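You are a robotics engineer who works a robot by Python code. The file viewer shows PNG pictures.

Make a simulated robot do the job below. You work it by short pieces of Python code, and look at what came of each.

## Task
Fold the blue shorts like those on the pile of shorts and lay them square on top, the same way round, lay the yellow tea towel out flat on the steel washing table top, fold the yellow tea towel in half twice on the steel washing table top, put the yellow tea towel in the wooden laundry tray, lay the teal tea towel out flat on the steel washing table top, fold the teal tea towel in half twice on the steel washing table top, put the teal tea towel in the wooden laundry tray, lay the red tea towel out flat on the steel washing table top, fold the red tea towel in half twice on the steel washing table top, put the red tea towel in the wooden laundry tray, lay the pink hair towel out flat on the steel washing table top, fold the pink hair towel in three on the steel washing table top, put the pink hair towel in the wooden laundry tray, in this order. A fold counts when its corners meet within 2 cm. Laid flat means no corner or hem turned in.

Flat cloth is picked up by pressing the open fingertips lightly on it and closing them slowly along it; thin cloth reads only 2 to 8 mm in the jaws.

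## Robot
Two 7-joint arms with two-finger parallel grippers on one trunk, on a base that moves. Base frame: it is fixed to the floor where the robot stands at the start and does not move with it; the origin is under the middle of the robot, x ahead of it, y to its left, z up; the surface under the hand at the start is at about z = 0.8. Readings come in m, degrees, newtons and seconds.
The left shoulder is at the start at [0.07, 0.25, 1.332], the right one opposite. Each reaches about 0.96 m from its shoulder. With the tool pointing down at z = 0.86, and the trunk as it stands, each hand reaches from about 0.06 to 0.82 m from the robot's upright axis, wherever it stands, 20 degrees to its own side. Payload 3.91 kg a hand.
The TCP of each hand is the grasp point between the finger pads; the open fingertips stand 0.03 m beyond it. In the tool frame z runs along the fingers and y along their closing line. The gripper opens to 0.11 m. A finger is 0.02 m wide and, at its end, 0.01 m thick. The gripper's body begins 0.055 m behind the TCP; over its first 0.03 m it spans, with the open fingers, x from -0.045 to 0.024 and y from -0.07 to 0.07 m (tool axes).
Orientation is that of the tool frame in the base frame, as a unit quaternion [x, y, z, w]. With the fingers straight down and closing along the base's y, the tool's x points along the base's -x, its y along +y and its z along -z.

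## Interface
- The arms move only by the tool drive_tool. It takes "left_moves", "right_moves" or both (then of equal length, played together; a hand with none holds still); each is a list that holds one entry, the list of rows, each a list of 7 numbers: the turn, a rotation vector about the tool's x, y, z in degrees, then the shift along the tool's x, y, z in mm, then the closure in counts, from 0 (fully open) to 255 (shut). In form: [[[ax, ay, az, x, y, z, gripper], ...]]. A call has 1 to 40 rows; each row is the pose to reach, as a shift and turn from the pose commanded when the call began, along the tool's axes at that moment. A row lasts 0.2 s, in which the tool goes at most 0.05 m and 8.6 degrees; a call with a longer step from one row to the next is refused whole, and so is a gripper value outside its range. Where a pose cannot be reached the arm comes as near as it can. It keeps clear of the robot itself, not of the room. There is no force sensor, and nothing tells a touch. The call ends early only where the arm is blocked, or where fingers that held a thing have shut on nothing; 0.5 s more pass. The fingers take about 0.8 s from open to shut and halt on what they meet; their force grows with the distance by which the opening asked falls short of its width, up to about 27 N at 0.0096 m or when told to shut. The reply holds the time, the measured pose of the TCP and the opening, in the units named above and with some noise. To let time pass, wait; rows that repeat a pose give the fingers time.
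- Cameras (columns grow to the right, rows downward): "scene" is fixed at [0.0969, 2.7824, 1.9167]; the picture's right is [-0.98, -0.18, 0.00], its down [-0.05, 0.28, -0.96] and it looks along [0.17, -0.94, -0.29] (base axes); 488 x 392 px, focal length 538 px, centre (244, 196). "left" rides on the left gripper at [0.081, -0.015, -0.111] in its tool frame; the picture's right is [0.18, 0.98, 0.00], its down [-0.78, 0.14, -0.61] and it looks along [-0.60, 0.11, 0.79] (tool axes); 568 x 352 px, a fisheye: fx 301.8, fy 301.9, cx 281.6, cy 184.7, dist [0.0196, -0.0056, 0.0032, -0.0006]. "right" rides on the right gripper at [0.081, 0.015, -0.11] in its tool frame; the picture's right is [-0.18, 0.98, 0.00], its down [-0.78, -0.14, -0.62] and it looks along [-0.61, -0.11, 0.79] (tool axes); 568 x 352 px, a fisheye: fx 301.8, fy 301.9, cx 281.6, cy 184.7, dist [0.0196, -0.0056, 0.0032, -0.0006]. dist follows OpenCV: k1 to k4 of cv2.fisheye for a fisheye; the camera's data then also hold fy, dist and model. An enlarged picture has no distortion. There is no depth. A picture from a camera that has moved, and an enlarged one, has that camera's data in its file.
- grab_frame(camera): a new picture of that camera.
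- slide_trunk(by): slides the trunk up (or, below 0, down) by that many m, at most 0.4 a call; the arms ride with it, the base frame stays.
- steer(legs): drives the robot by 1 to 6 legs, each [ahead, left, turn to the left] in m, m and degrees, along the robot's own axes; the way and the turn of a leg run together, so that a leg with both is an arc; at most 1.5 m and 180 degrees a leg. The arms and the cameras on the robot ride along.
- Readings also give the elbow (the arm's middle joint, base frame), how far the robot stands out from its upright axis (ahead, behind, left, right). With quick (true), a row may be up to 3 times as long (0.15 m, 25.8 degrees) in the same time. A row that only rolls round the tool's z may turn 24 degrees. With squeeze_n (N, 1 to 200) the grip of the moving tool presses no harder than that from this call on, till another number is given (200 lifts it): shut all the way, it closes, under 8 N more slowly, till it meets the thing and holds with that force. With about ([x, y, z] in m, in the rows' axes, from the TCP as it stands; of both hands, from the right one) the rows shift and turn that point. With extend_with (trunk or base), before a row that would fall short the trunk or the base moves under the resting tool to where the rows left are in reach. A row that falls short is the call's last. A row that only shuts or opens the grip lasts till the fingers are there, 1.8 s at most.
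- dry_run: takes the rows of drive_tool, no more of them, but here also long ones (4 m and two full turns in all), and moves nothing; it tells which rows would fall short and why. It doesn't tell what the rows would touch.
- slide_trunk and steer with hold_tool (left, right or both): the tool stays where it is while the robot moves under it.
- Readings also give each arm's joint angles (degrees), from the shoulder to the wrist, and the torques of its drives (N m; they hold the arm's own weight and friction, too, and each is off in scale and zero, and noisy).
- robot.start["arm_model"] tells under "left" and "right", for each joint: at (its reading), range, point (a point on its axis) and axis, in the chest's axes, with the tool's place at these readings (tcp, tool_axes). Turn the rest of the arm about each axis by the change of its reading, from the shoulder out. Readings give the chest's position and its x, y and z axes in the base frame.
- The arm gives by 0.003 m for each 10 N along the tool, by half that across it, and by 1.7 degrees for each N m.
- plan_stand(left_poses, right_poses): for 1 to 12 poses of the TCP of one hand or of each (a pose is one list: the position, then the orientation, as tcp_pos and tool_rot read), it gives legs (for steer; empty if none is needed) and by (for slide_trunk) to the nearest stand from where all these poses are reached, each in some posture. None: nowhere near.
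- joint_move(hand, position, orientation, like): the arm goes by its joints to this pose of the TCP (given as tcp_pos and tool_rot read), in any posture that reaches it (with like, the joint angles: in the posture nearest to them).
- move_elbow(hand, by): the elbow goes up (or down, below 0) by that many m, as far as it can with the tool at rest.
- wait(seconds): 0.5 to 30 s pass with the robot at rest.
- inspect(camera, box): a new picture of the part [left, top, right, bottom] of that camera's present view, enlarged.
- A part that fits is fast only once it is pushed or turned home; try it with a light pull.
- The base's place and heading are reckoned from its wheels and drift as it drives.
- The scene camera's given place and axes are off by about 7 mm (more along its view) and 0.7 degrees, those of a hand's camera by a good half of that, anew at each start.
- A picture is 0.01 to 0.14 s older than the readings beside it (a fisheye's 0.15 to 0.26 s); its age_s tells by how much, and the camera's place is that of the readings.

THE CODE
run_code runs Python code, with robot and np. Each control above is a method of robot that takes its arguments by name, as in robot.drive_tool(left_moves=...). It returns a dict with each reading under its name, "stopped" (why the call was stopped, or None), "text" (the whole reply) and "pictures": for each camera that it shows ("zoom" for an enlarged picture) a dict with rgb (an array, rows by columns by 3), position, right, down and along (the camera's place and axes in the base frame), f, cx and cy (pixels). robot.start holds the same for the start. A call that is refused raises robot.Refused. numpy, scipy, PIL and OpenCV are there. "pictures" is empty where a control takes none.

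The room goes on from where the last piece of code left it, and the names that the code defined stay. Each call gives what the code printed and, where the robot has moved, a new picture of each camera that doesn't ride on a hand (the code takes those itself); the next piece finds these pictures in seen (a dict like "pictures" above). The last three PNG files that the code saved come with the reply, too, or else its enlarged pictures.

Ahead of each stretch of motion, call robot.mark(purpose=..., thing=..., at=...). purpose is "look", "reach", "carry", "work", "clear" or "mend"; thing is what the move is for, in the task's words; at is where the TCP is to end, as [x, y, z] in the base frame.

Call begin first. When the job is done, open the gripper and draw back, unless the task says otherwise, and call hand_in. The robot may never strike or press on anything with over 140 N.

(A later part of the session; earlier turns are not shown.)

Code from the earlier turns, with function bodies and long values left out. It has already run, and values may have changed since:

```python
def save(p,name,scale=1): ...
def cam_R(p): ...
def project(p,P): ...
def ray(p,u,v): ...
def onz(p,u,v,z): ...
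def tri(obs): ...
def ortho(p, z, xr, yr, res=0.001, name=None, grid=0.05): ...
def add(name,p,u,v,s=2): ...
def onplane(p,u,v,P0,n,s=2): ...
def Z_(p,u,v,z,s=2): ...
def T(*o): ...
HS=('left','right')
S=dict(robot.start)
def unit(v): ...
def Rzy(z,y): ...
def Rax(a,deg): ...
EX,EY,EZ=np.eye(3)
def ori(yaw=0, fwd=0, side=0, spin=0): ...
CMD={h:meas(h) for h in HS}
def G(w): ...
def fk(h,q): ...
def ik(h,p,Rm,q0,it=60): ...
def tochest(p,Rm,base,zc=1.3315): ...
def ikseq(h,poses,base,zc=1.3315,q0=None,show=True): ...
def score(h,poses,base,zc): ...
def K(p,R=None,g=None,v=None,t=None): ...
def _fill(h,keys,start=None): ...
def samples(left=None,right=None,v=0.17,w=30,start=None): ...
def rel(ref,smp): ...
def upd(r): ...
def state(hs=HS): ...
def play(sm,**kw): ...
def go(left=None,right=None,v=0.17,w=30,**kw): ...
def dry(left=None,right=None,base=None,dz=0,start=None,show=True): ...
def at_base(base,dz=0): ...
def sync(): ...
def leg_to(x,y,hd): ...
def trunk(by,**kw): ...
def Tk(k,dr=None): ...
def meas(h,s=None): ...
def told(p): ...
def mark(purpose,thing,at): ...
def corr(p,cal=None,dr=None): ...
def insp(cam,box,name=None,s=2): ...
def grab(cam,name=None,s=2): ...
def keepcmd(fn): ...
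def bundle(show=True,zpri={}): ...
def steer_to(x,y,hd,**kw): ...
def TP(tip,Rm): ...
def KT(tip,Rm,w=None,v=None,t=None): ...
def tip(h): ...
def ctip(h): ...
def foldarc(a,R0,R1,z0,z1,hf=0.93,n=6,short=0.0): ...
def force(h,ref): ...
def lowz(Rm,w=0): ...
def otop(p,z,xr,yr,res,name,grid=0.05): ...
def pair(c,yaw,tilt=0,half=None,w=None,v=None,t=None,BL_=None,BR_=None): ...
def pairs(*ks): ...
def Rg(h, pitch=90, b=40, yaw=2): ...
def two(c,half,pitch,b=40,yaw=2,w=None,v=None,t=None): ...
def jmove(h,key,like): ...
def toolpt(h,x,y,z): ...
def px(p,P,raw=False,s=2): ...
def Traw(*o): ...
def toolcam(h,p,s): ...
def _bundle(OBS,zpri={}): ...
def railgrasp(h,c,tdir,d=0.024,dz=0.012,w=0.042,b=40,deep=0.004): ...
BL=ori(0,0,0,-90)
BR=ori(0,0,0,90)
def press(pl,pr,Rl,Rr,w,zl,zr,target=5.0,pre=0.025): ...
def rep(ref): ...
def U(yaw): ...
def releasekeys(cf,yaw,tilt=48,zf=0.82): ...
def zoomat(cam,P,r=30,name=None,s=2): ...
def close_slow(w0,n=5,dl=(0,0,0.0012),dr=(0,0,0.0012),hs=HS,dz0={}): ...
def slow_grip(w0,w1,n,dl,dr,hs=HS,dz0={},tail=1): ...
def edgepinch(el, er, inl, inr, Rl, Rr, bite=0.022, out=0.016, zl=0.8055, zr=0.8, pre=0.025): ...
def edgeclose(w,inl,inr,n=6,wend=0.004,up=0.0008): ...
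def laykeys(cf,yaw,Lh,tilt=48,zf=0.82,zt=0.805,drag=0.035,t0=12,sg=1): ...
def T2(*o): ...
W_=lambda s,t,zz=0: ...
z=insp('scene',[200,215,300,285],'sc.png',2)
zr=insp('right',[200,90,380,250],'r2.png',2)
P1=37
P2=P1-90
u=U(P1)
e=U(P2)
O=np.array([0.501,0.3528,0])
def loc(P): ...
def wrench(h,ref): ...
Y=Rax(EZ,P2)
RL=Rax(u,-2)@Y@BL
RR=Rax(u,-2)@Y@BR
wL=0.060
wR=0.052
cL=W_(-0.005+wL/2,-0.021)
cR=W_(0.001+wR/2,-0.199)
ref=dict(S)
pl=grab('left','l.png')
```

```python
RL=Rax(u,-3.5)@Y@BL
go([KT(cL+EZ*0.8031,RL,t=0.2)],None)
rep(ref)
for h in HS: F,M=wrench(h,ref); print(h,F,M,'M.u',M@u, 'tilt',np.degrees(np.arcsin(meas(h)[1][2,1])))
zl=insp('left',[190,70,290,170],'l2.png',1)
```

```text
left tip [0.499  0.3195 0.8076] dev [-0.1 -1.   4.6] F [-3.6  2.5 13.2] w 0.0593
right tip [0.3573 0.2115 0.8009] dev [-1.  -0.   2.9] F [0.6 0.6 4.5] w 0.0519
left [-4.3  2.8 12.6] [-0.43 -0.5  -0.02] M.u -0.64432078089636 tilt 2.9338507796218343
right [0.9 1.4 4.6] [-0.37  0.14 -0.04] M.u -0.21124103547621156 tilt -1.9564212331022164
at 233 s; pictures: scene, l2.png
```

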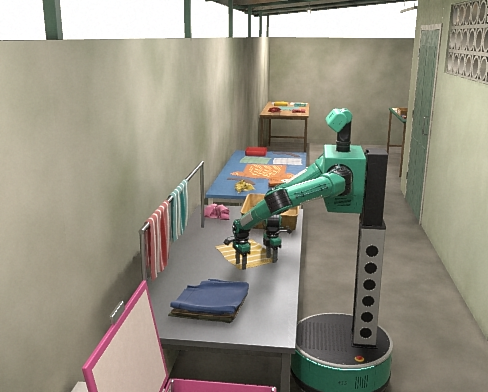

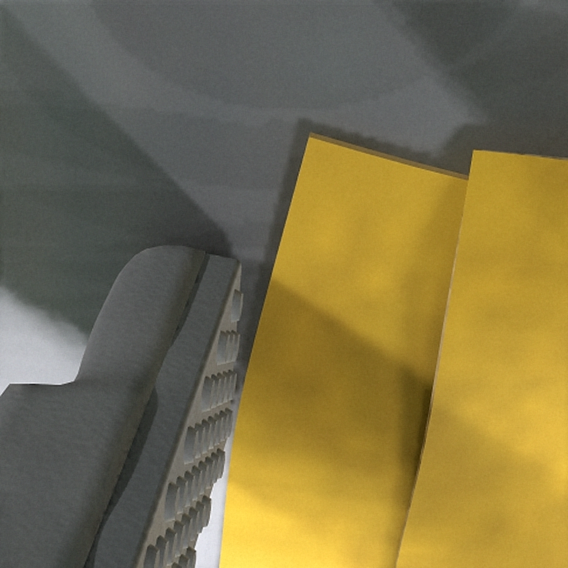

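```python
def tilted(h,th): return Rax(u,-th)@Y@(BL if h=='left' else BR)
sm={'left':[],'right':[]}
n=5
for i in range(n+1):
    f=i/n
    wl=0.060-0.018*f; wr=0.052-0.010*f
    Rl=tilted('left',np.degrees(0.0016/(wl+0.01))); Rr_=tilted('right',np.degrees(0.0019/(wr+0.01)))
    sm['left'].append((TP(W_(-0.005+wl/2,-0.021,0.804),Rl),Rl,G(wl)))
    sm['right'].append((TP(W_(0.001+wr/2,-0.199,0.7985),Rr_),Rr_,G(wr)))
play(sm); rep(ref)
for h in HS: print(h,'tilt',np.degrees(np.arcsin(meas(h)[1][2,1])),np.degrees(np.arcsin(CMD[h][1][2,1])))
pl=grab('left','l.png'); pr=grab('right','r.png')
z=insp('scene',[200,215,300,285],'sc.png',2)
```

```text
left tip [0.4943 0.3255 0.8069] dev [ 0.4 -1.8  2.9] F [ 0.4 -1.1  6.3] w 0.0421
right tip [0.3549 0.2153 0.8009] dev [-0.4 -0.2  2.4] F [ 0.3 -0.   2.4] w 0.0398
left tilt 2.0286203627201305 1.7629470619409946
right tilt -2.0660311665955478 -2.093499636054931
at 234 s; pictures: scene, l.png, r.png, sc.png
```

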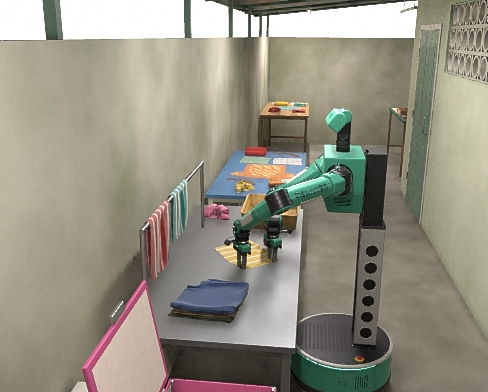

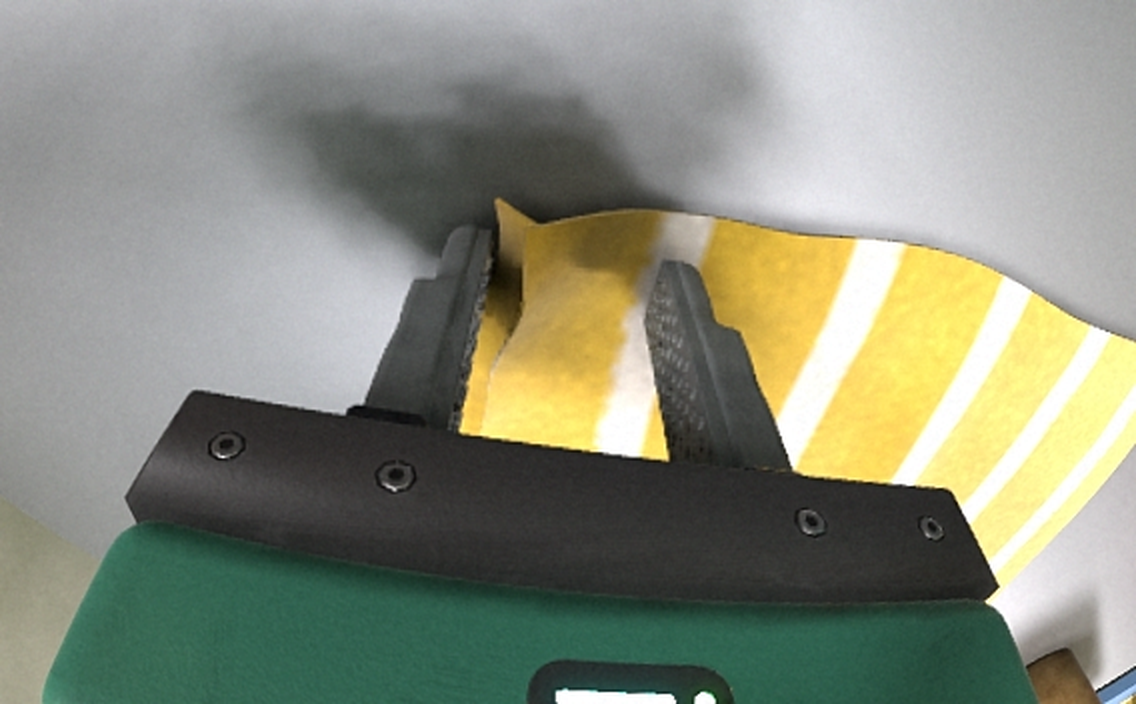

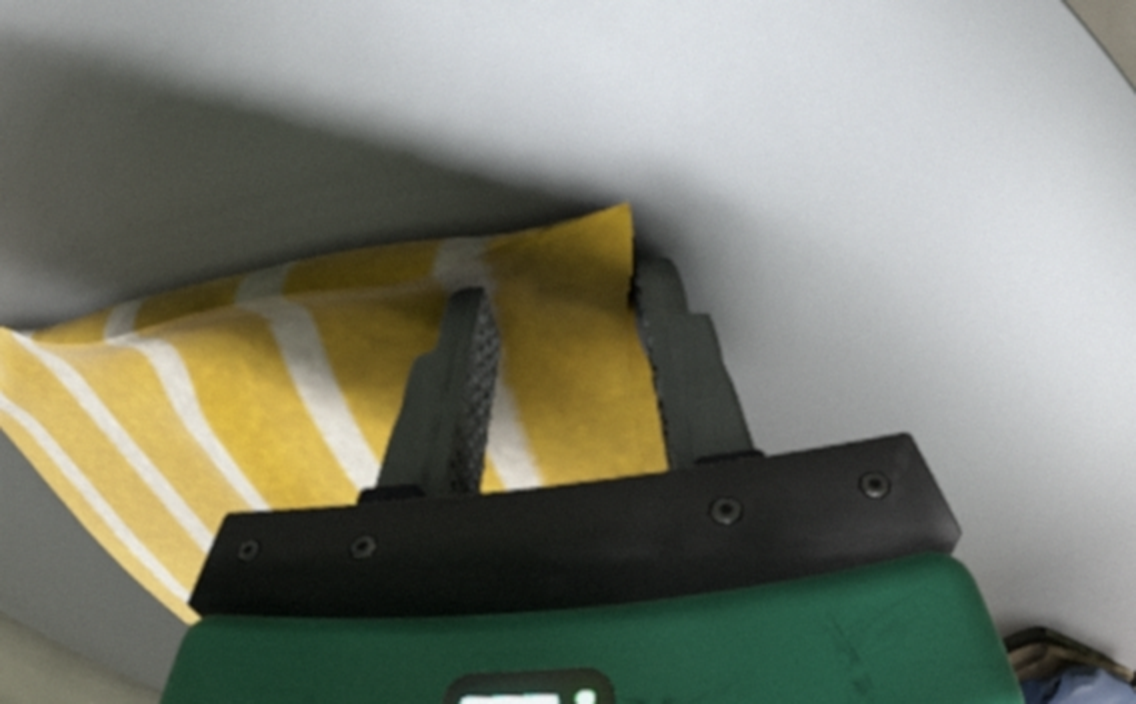

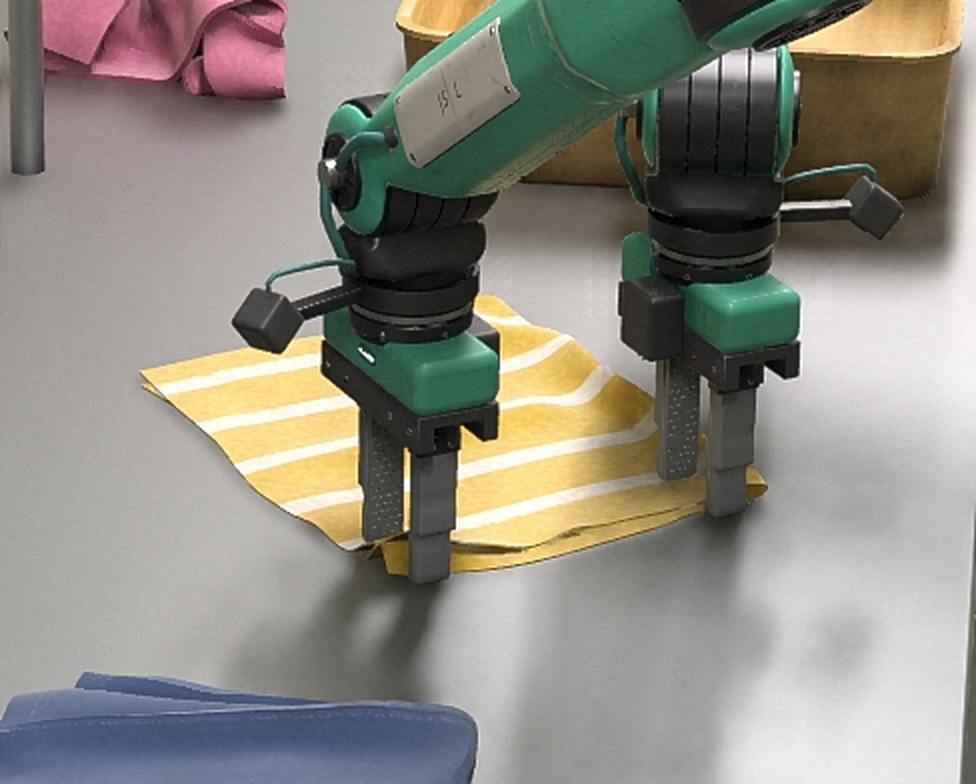

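```python
z2=insp('scene',[230,256,258,279],'sc.png',2)
zl=insp('left',[200,70,360,230],'l2.png',2)
print(T((pl,525,223),(z,372,541)), T((pl,497,199),(z,387,573)))
```

```text
(array([0.5079, 0.354 , 0.8289]), [0.0062, 0.0062]) (array([0.5009, 0.3572, 0.8124]), [0.0049, 0.0049])
at 234 s; pictures: sc.png, l2.png
```

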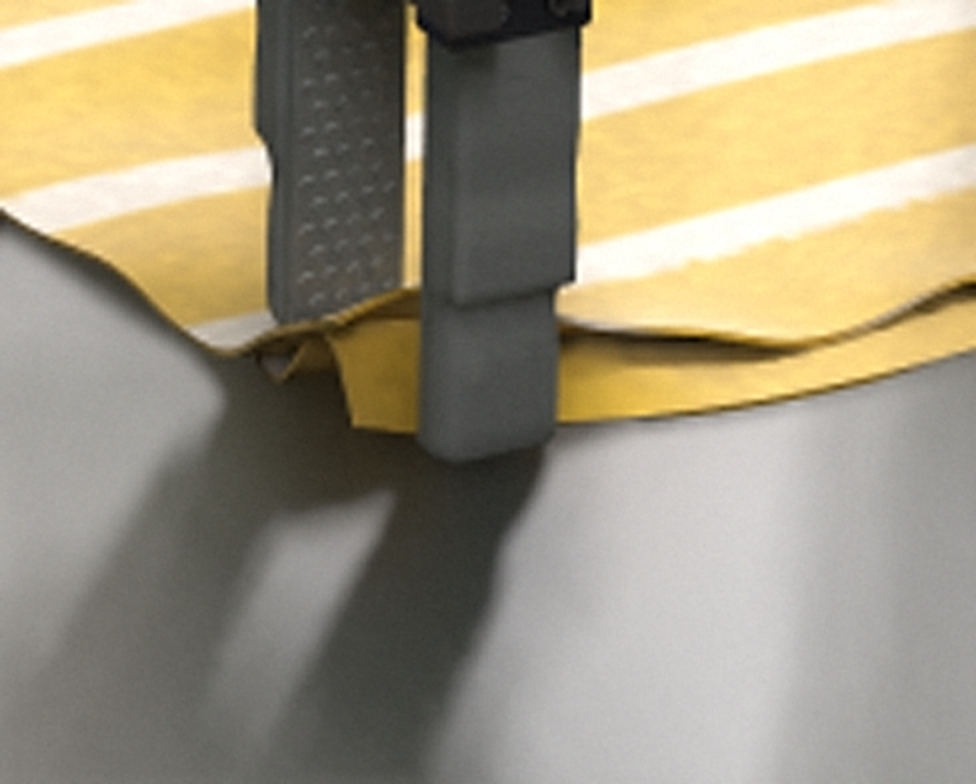

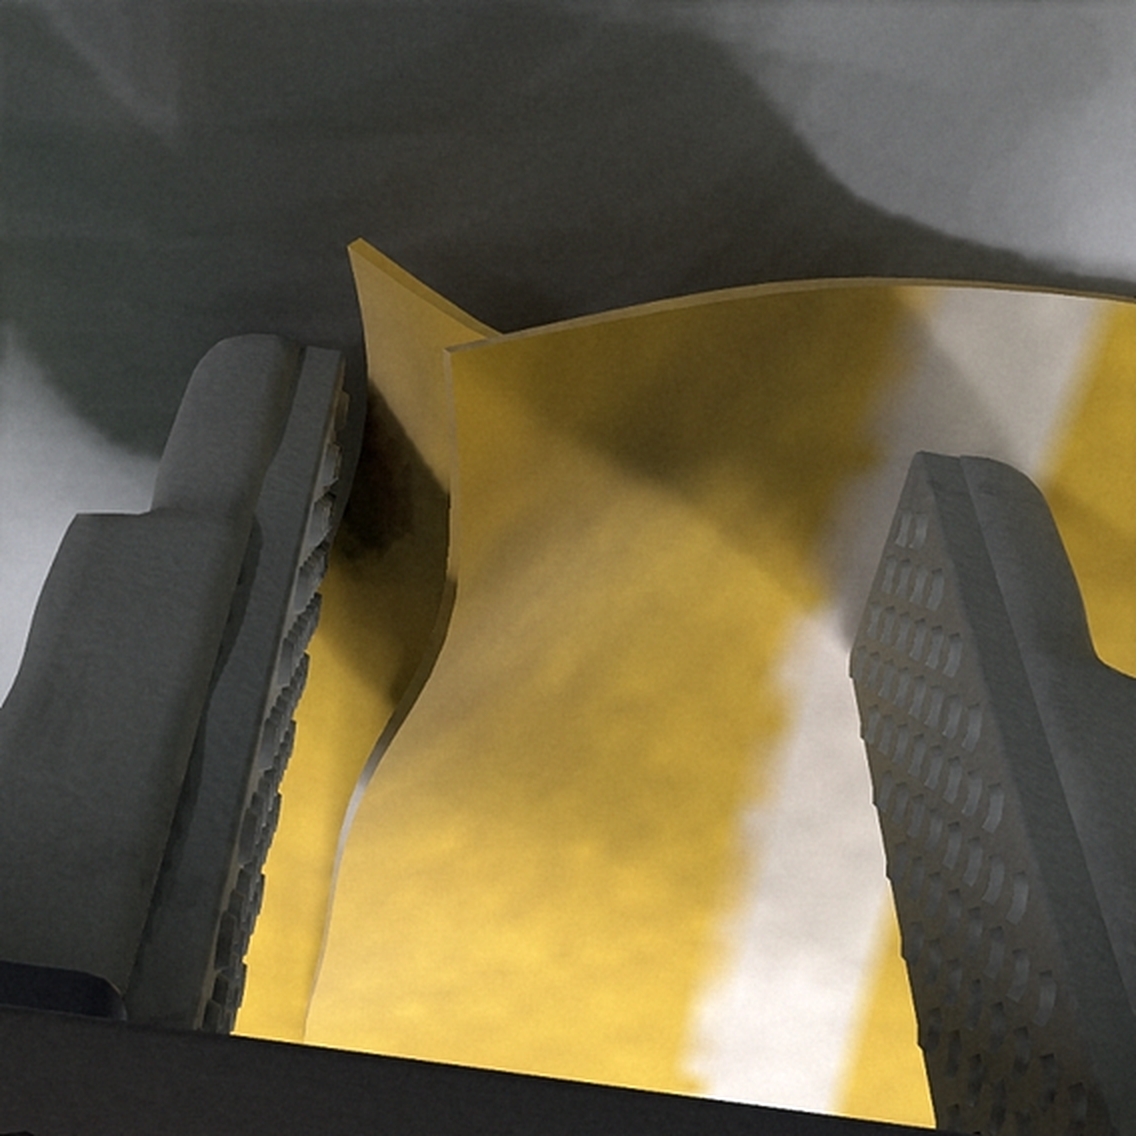

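```python
mark('mend','yellow tea towel',W_(0.024,-0.021,0.852))
rows=[]
for wl in (0.036,0.030,0.025):
    Rl=tilted('left',np.degrees(0.0017/(wl+0.01))); rows.append((TP(W_(0.037-wl/2,-0.021,0.8045),Rl),Rl,G(wl)))
play({'left':rows})
zl=insp('left',[200,70,360,230],'l1.png',1)
go([KT(W_(0.037-0.0125,-0.021,0.823),tilted('left',0),v=0.03)],None)
rep(ref)
z2=insp('scene',[230,256,258,279],'sc.png',2)
zl=insp('left',[200,70,360,230],'l2.png',2)
```

```text
left tip [0.4981 0.3201 0.8237] dev [-0.8 -0.4  0.7] F [-2.1  1.   2. ] w 0.025
right tip [0.3545 0.2154 0.8007] dev [-0.7 -0.1  2.2] F [0.6 1.1 4.1] w 0.0398
at 237 s; pictures: scene, l1.png, sc.png, l2.png
```

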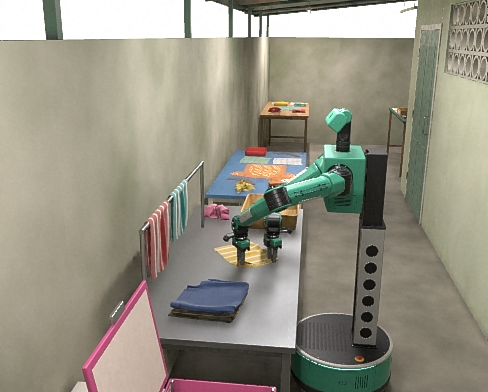

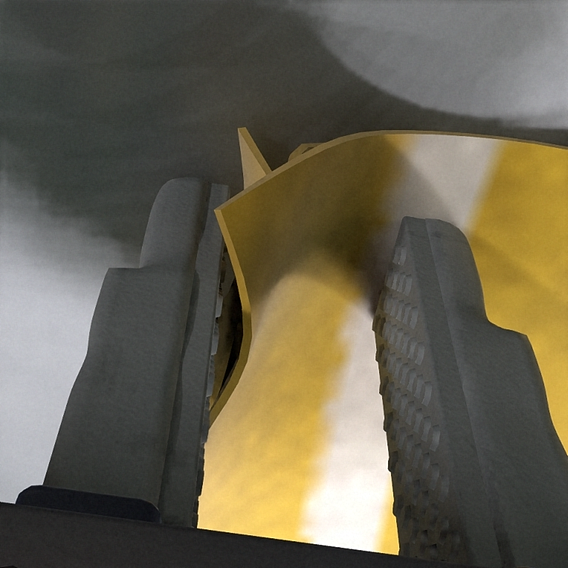

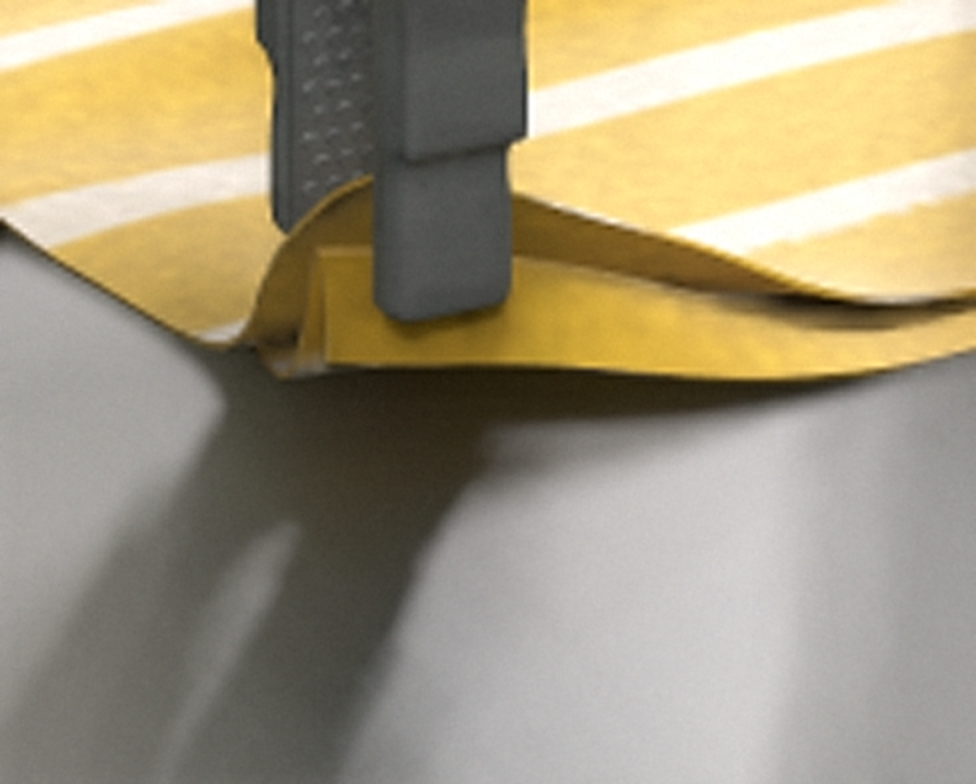

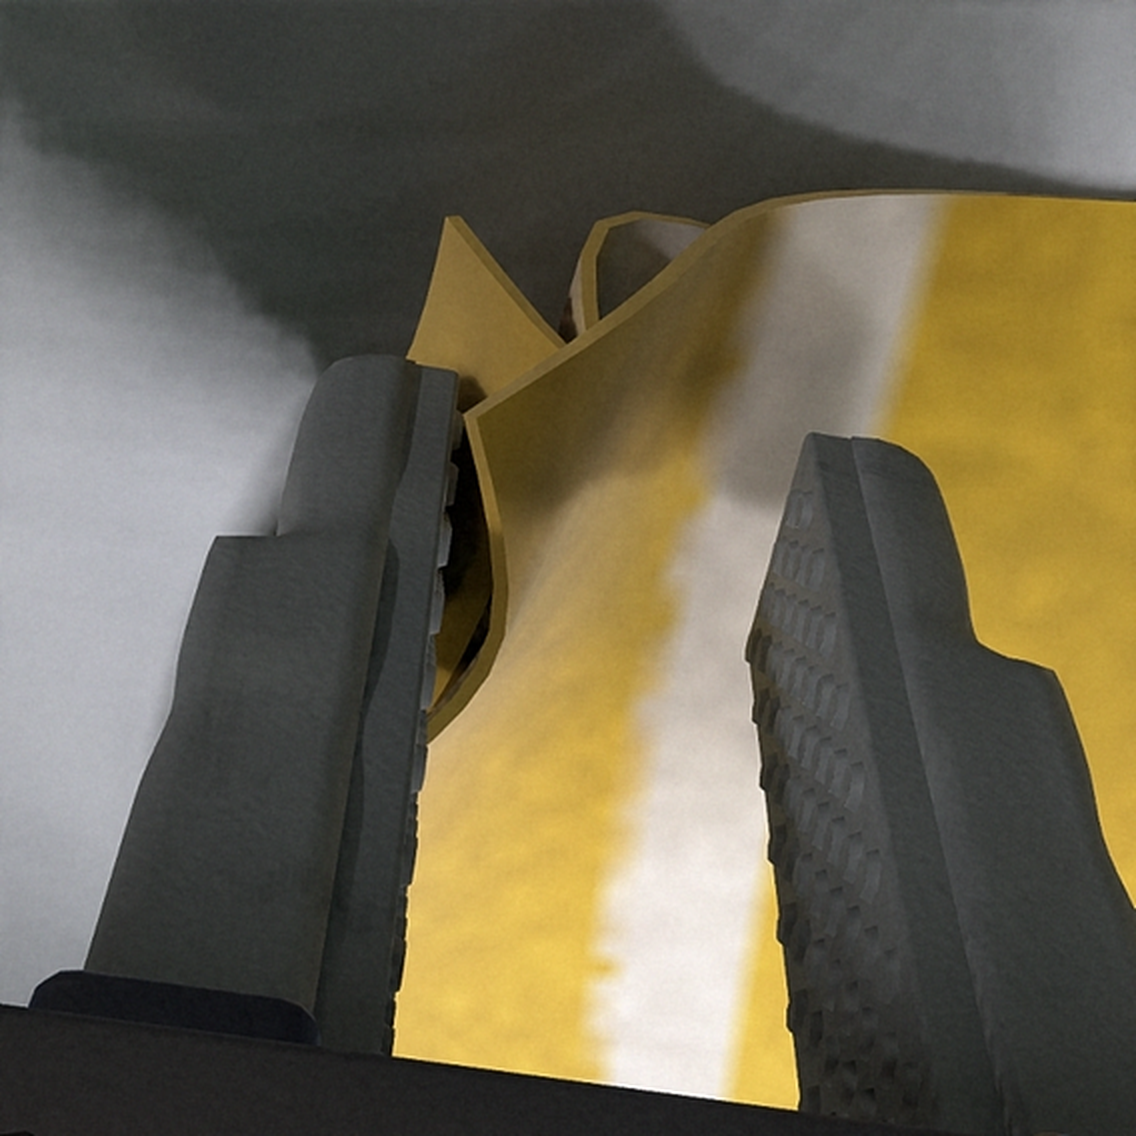

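```python
go([KT(W_(0.037-0.0105,-0.019,0.8305),tilted('left',0),0.021,v=0.02)],None)
rep(ref)
z2=insp('scene',[230,256,258,279],'sc.png',2)
zl=insp('left',[200,70,360,230],'l2.png',1)
```

```text
left tip [0.5017 0.3199 0.831 ] dev [-0.  -0.2  0.5] F [-3.4  2.6  4.2] w 0.0222
right tip [0.3543 0.2155 0.8008] dev [-1.1 -0.1  2.3] F [0.5 1.4 1.9] w 0.0398
at 239 s; pictures: scene, sc.png, l2.png
```

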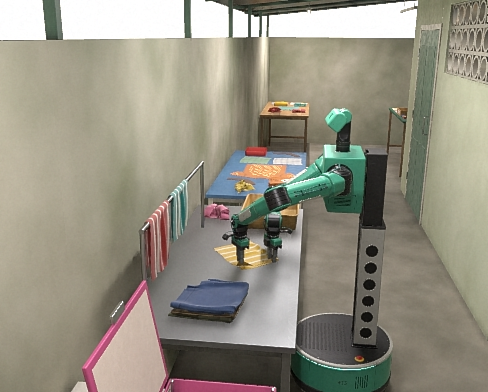

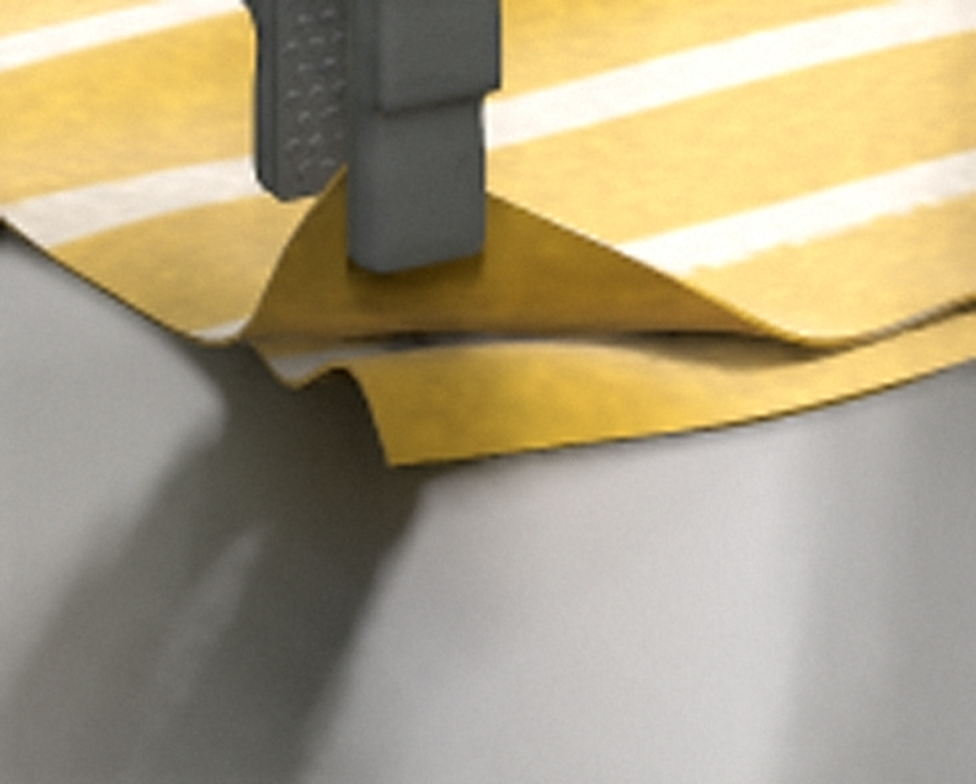

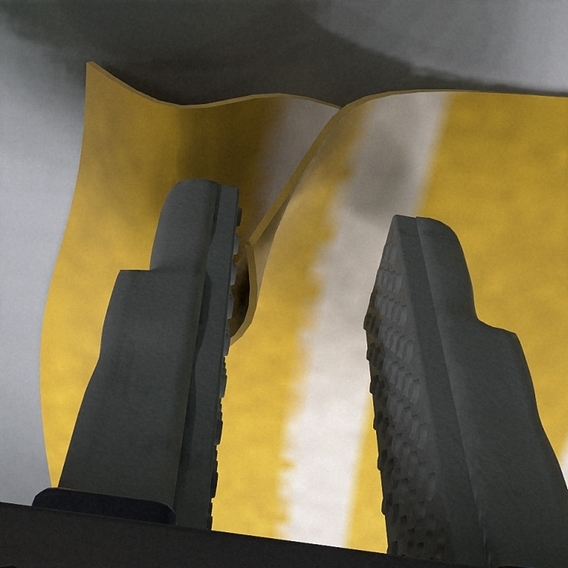

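```python
R0=tilted('left',0)
go([KT(W_(0.0235,-0.018,0.8255),R0,0.0,t=0.8)],None)
rep(ref)
if S['left_grip_width']<0.012:
    go([KT(W_(0.022,-0.022,0.86),R0,v=0.06),KT(W_(0.016,-0.034,0.905),R0,v=0.07)],None)
rep(ref)
z=insp('scene',[200,215,300,285],'sc.png',2)
pl=grab('left','l.png'); pr=grab('right','r.png')
```

```text
left tip [0.5    0.3227 0.826 ] dev [-0.7 -0.6  0.5] F [-1.5  0.9  3. ] w 0.002
right tip [0.3539 0.2158 0.8009] dev [-1.4  0.2  2.4] F [0.6 1.8 3.9] w 0.0394
left tip [0.4831 0.3189 0.9051] dev [-0.3 -0.7  0.1] F [-4.7  3.8  5.5] w 0.002
right tip [0.3543 0.2155 0.8009] dev [-0.9 -0.   2.4] F [ 0.3 -0.1  5.6] w 0.0425
at 242 s; pictures: scene, sc.png, l.png, r.png
```

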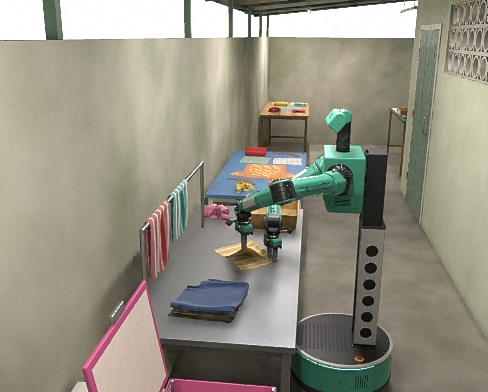

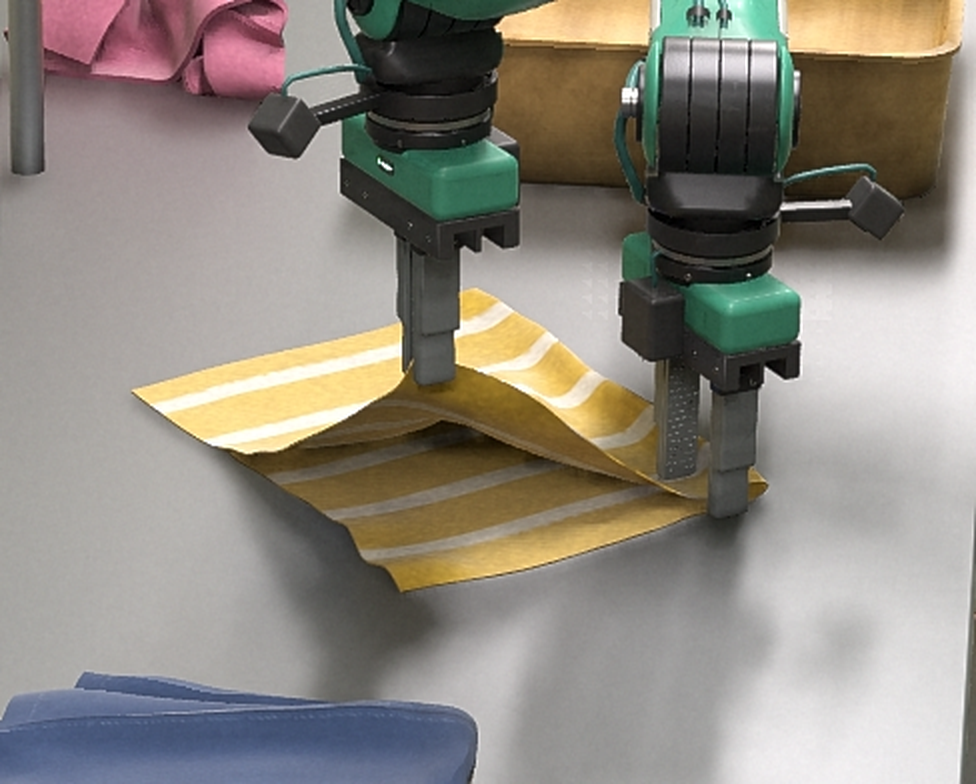

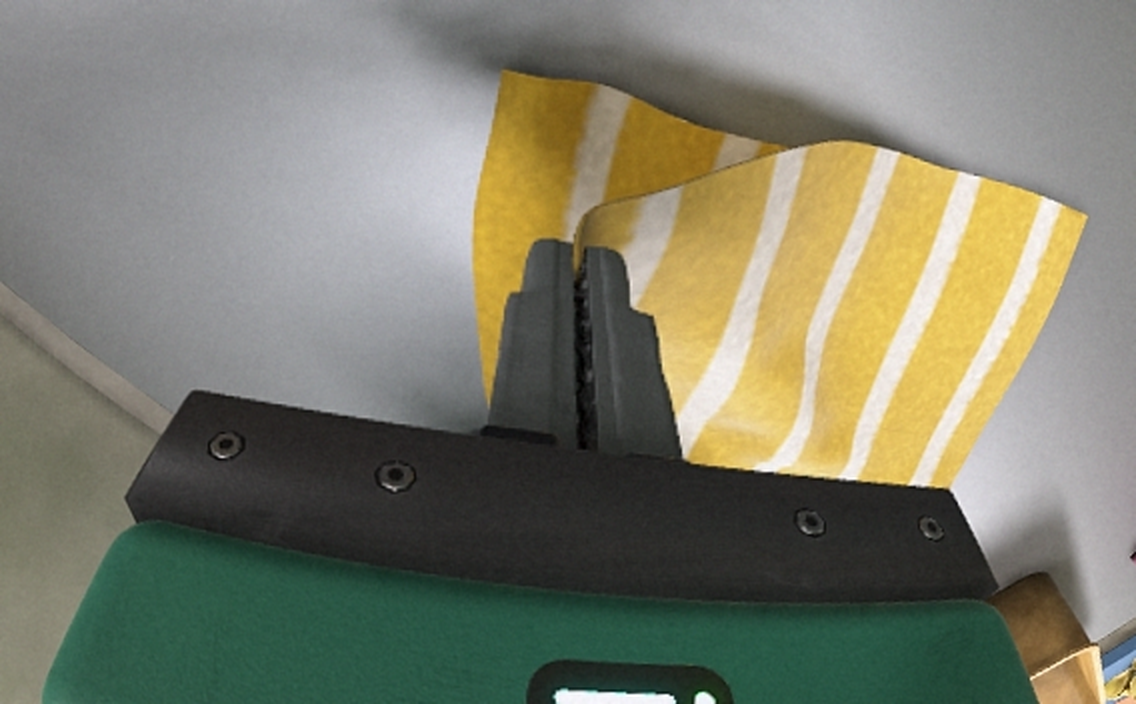

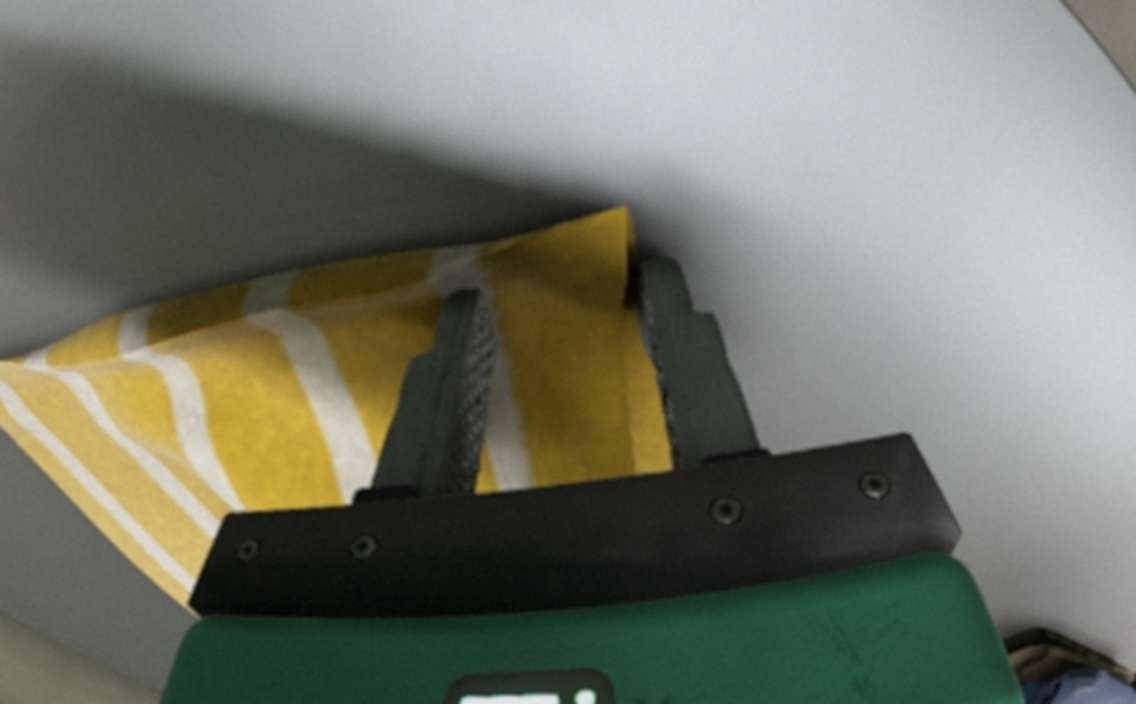

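```python
z2=insp('scene',[208,240,230,260],'sc.png',2)
zl=insp('left',[440,60,568,160],'l2.png',2)
for n,(a,b) in dict(BL=(502,70),Be=(472,230),TR=(1087,216)).items(): P=Z_(pl,a,b,0.807); print(n,P,loc(P))
for n,(a,b) in dict(TR=(132,391),BL=(404,591)).items(): P=Z_(z,a,b,0.807); print(n,P,loc(P))
otop(pl,0.807,(0.35,0.75),(0.0,0.42),0.0005,'tl.png',0.05)
```

```text
BL [0.4879 0.3635 0.807 ] [-0.0164 -0.0041  0.807 ]
Be [0.4297 0.3242 0.807 ] [-0.0201 -0.0742  0.807 ]
TR [0.6817 0.1289 0.807 ] [0.2875 0.0096 0.807 ]
TR [0.6865 0.1318 0.807 ] [0.2882 0.0152 0.807 ]
BL [0.4944 0.3712 0.807 ] [-0.0187  0.0058  0.807 ]
at 242 s; pictures: sc.png, l2.png, tl.png
```

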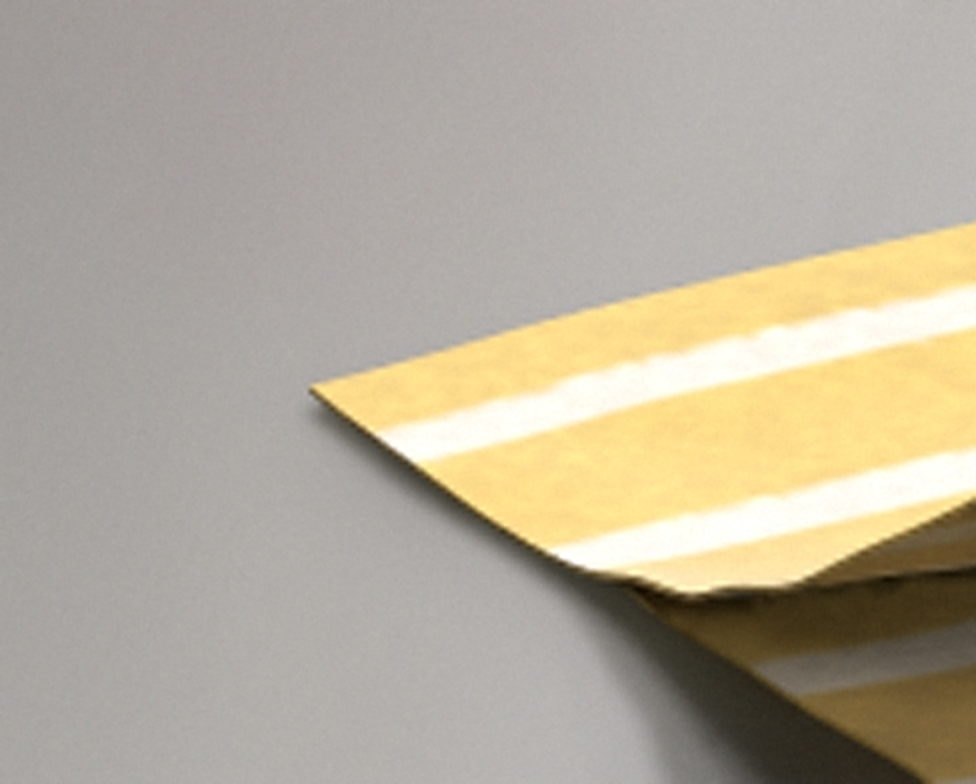

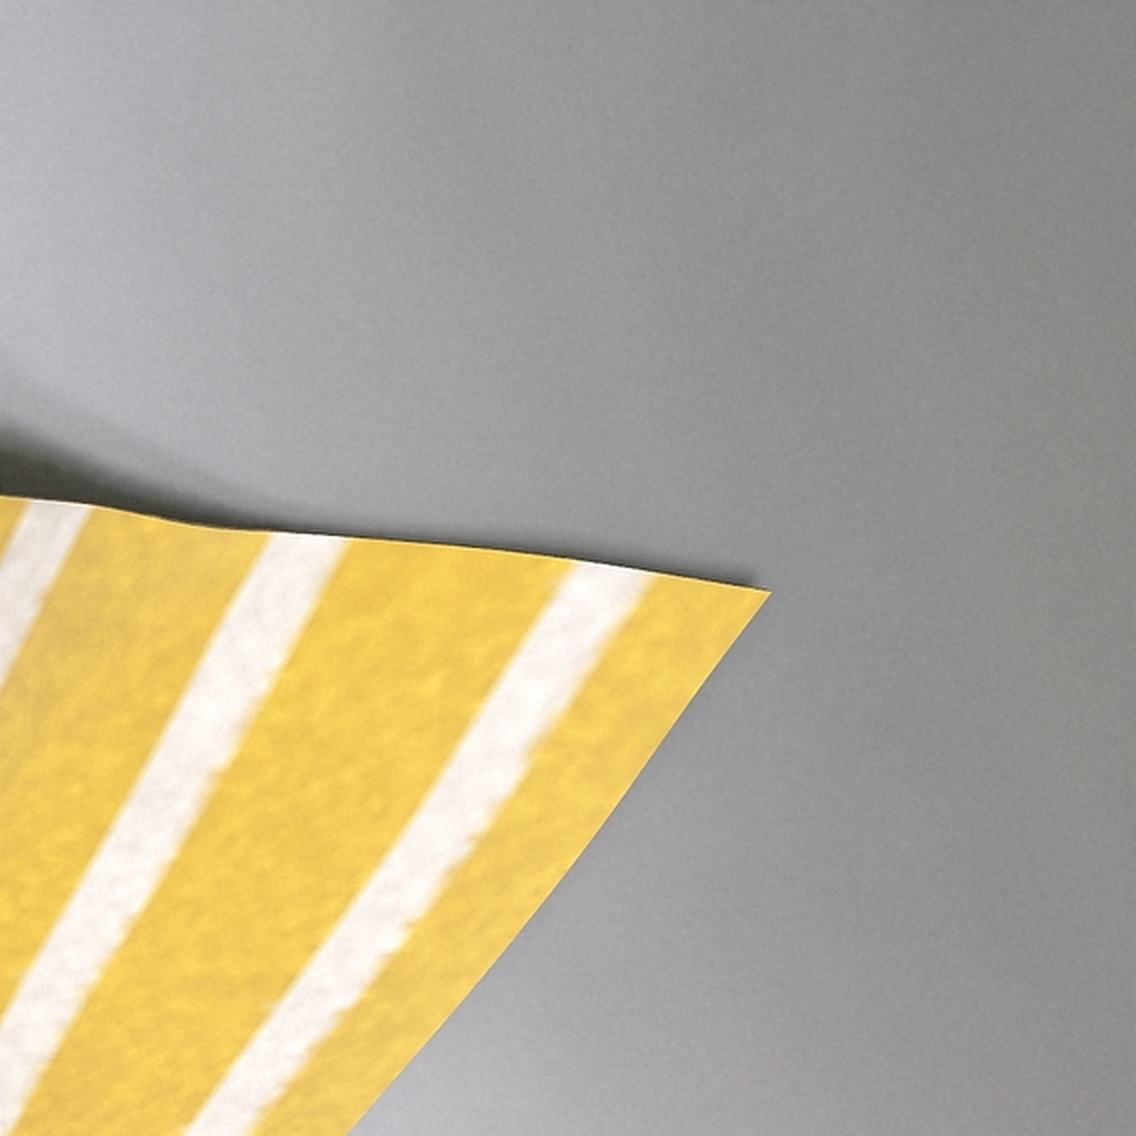

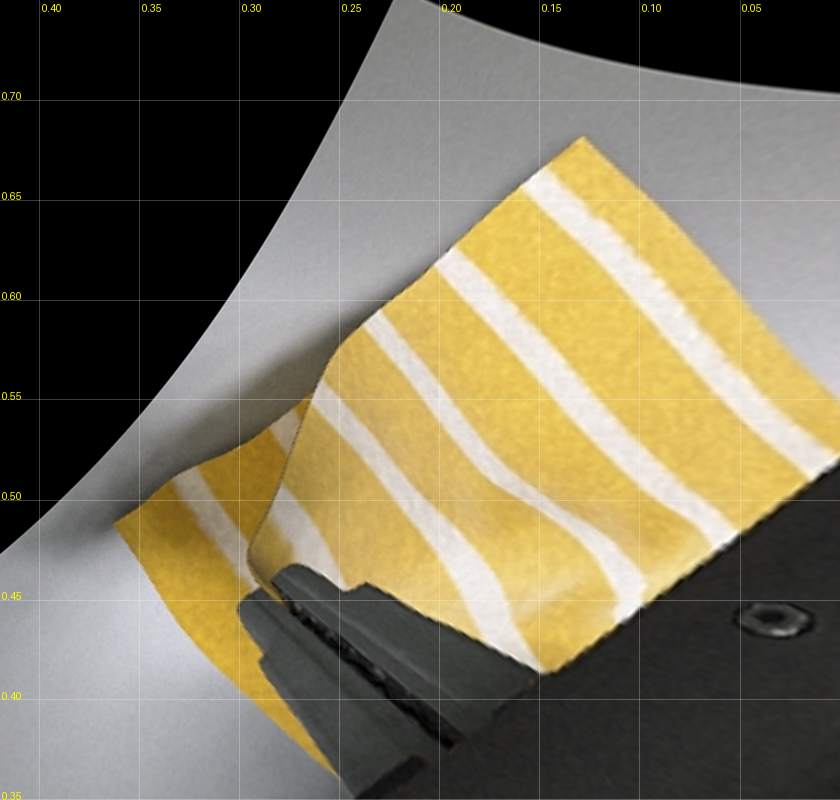

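```python
R25=tilted('left',25)
print(R25[:,2]@e)
go([KT(W_(0.012,-0.026,0.86),tilted('left',15),v=0.08),KT(W_(0.002,-0.024,0.8165),R25,v=0.06)],None)
z0=insp('scene',[200,215,300,285],'sc0.png',2)
go([KT(W_(-0.001,-0.024,0.823),tilted('left',20),0.024,t=0.6),KT(W_(0.003,-0.024,0.826),tilted('left',1.4),0.06,t=0.7)],None)
z=insp('scene',[200,215,300,285],'sc.png',2)
pl=grab('left','l.png')
```

```text
0.42261826174069944
at 247 s; pictures: scene, sc0.png, sc.png, l.png
```

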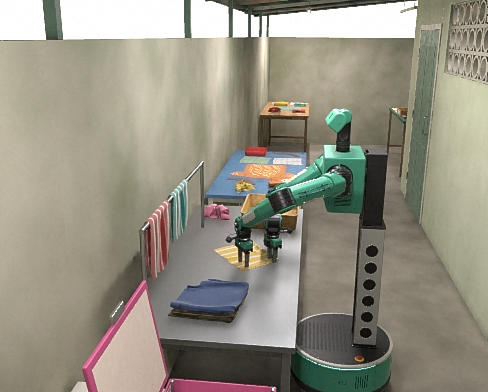

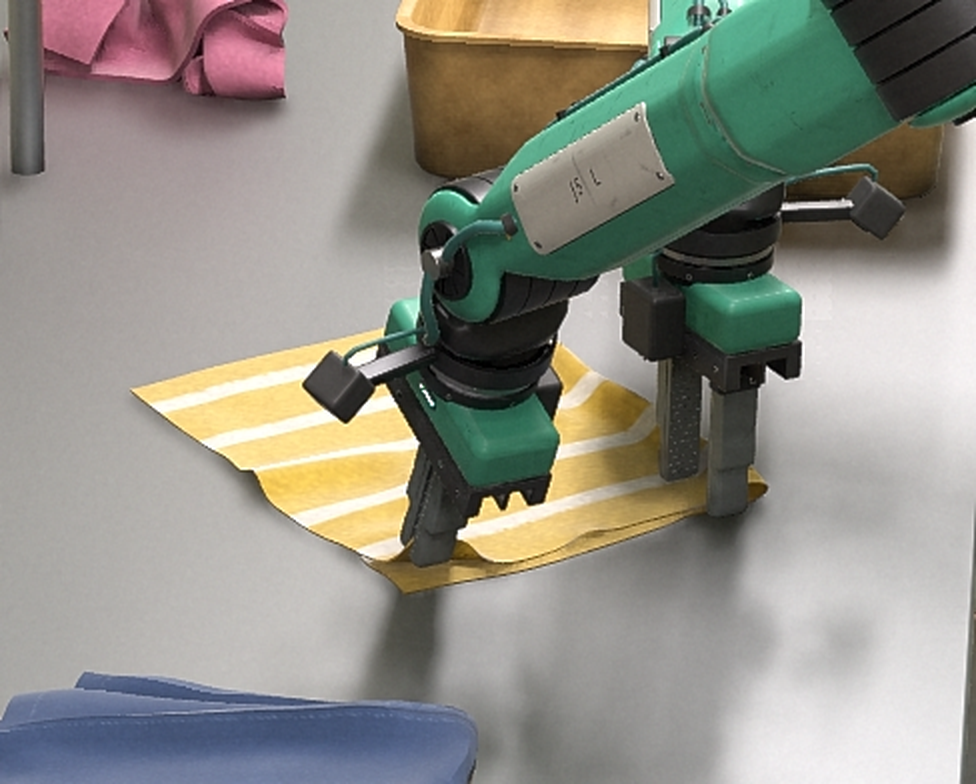

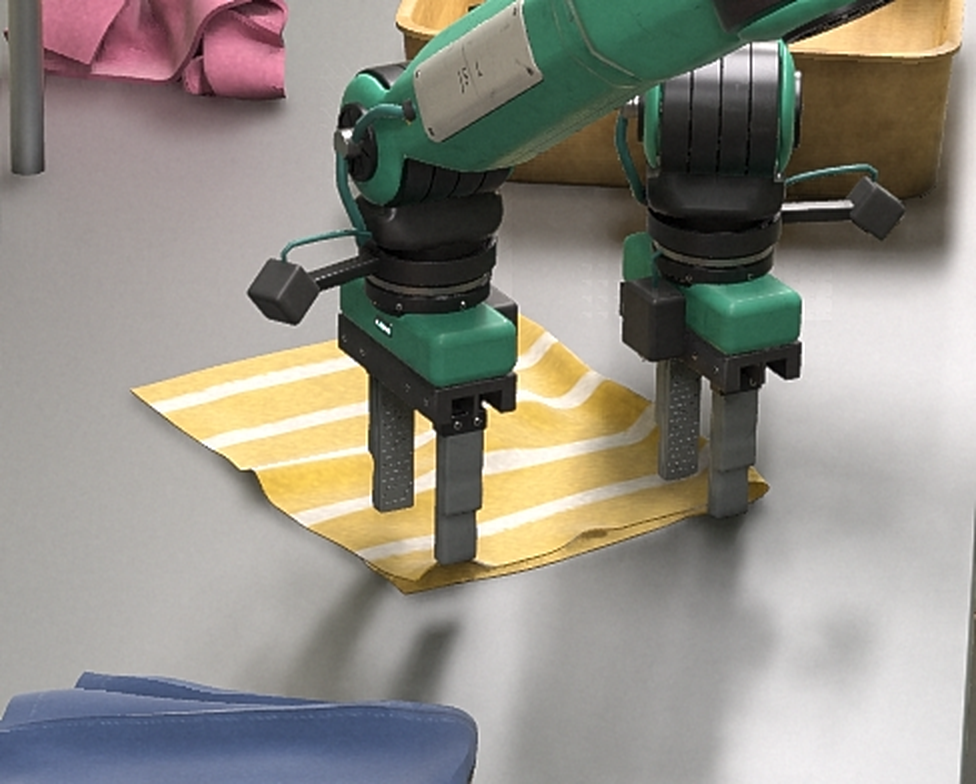

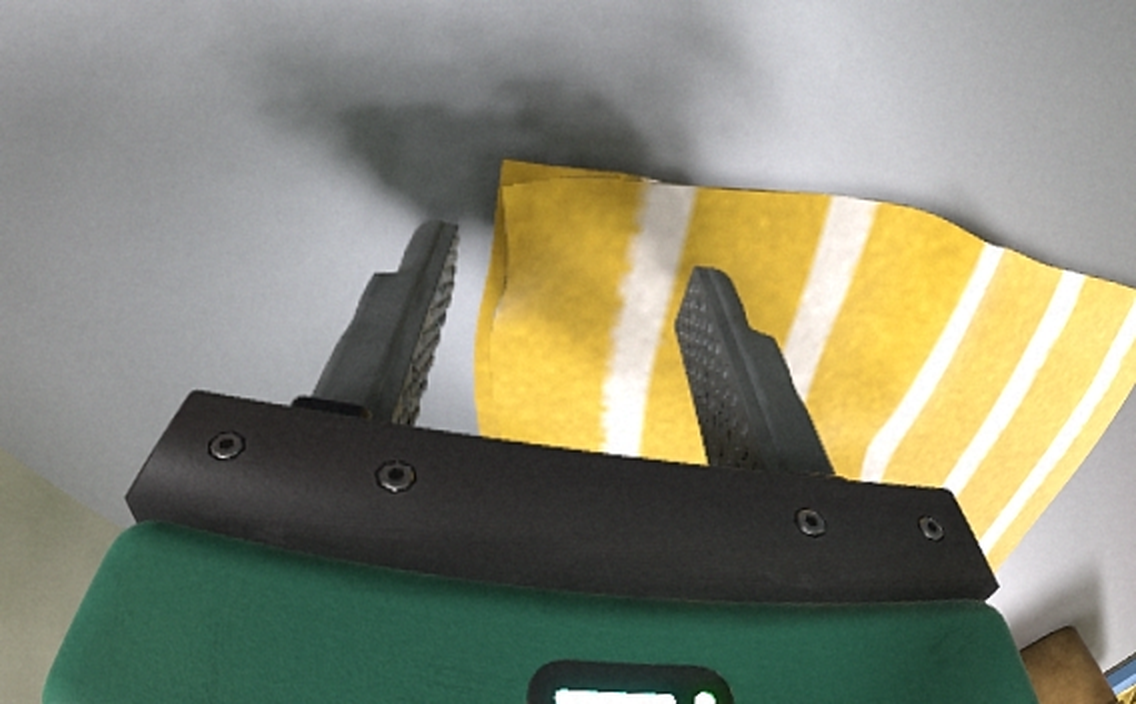

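```python
for n,(a,b) in dict(BL=(504,159),TL=(498,185),Be=(486,290)).items(): P=Z_(pl,a,b,0.807); print(n,P,loc(P))
sb=loc(Z_(pl,492,245,0.807))[0]; print(sb)
siL=sb+0.046; siR=0.043; tL=-0.027; tR=-0.199
wl0=0.052
def th(w,d=0.0017): return min(3.0,np.degrees(d/(w+0.01)))
mark('work','yellow tea towel',W_(siL,tL,0.835))
go([KT(W_(siL-wl0/2,tL,0.804),tilted('left',th(wl0,0.0016)),wl0,v=0.04)],None)
sm={'left':[],'right':[]}; n=6
for f in list(np.linspace(0,1,n+1)[1:])+[1.2,1.4,1.6]:
    for h,w0,si,t,z0 in (('left',wl0,siL,tL,0.804),('right',0.042,siR,tR,0.7985)):
        w=w0+(0.013-w0)*min(f,1); wg=w if f<=1 else 0; wp=w if f<=1 else 0.005
        Rm=tilted(h,th(w))
        sm[h].append((TP(W_(si-wp/2,t,z0+0.0018*f/1.6),Rm),Rm,G(wg)))
play(sm); rep(ref)
pl=grab('left','l.png'); pr=grab('right','r.png')
z=insp('scene',[200,215,300,285],'sc.png',2)
```

```text
BL [0.486  0.3665 0.807 ] [-0.0199 -0.0037  0.807 ]
TL [0.4795 0.3623 0.807 ] [-0.0205 -0.0114  0.807 ]
Be [0.4527 0.3415 0.807 ] [-0.0201 -0.0454  0.807 ]
-0.02
left tip [0.4935 0.3172 0.807 ] dev [-0.2 -0.5  1.2] F [-0.9  1.1  6. ] w 0.0148
right tip [0.3662 0.2004 0.8014] dev [-0.3 -0.4  1.1] F [-0.2  1.  -0.4] w 0.007
at 250 s; pictures: scene, l.png, r.png, sc.png
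```

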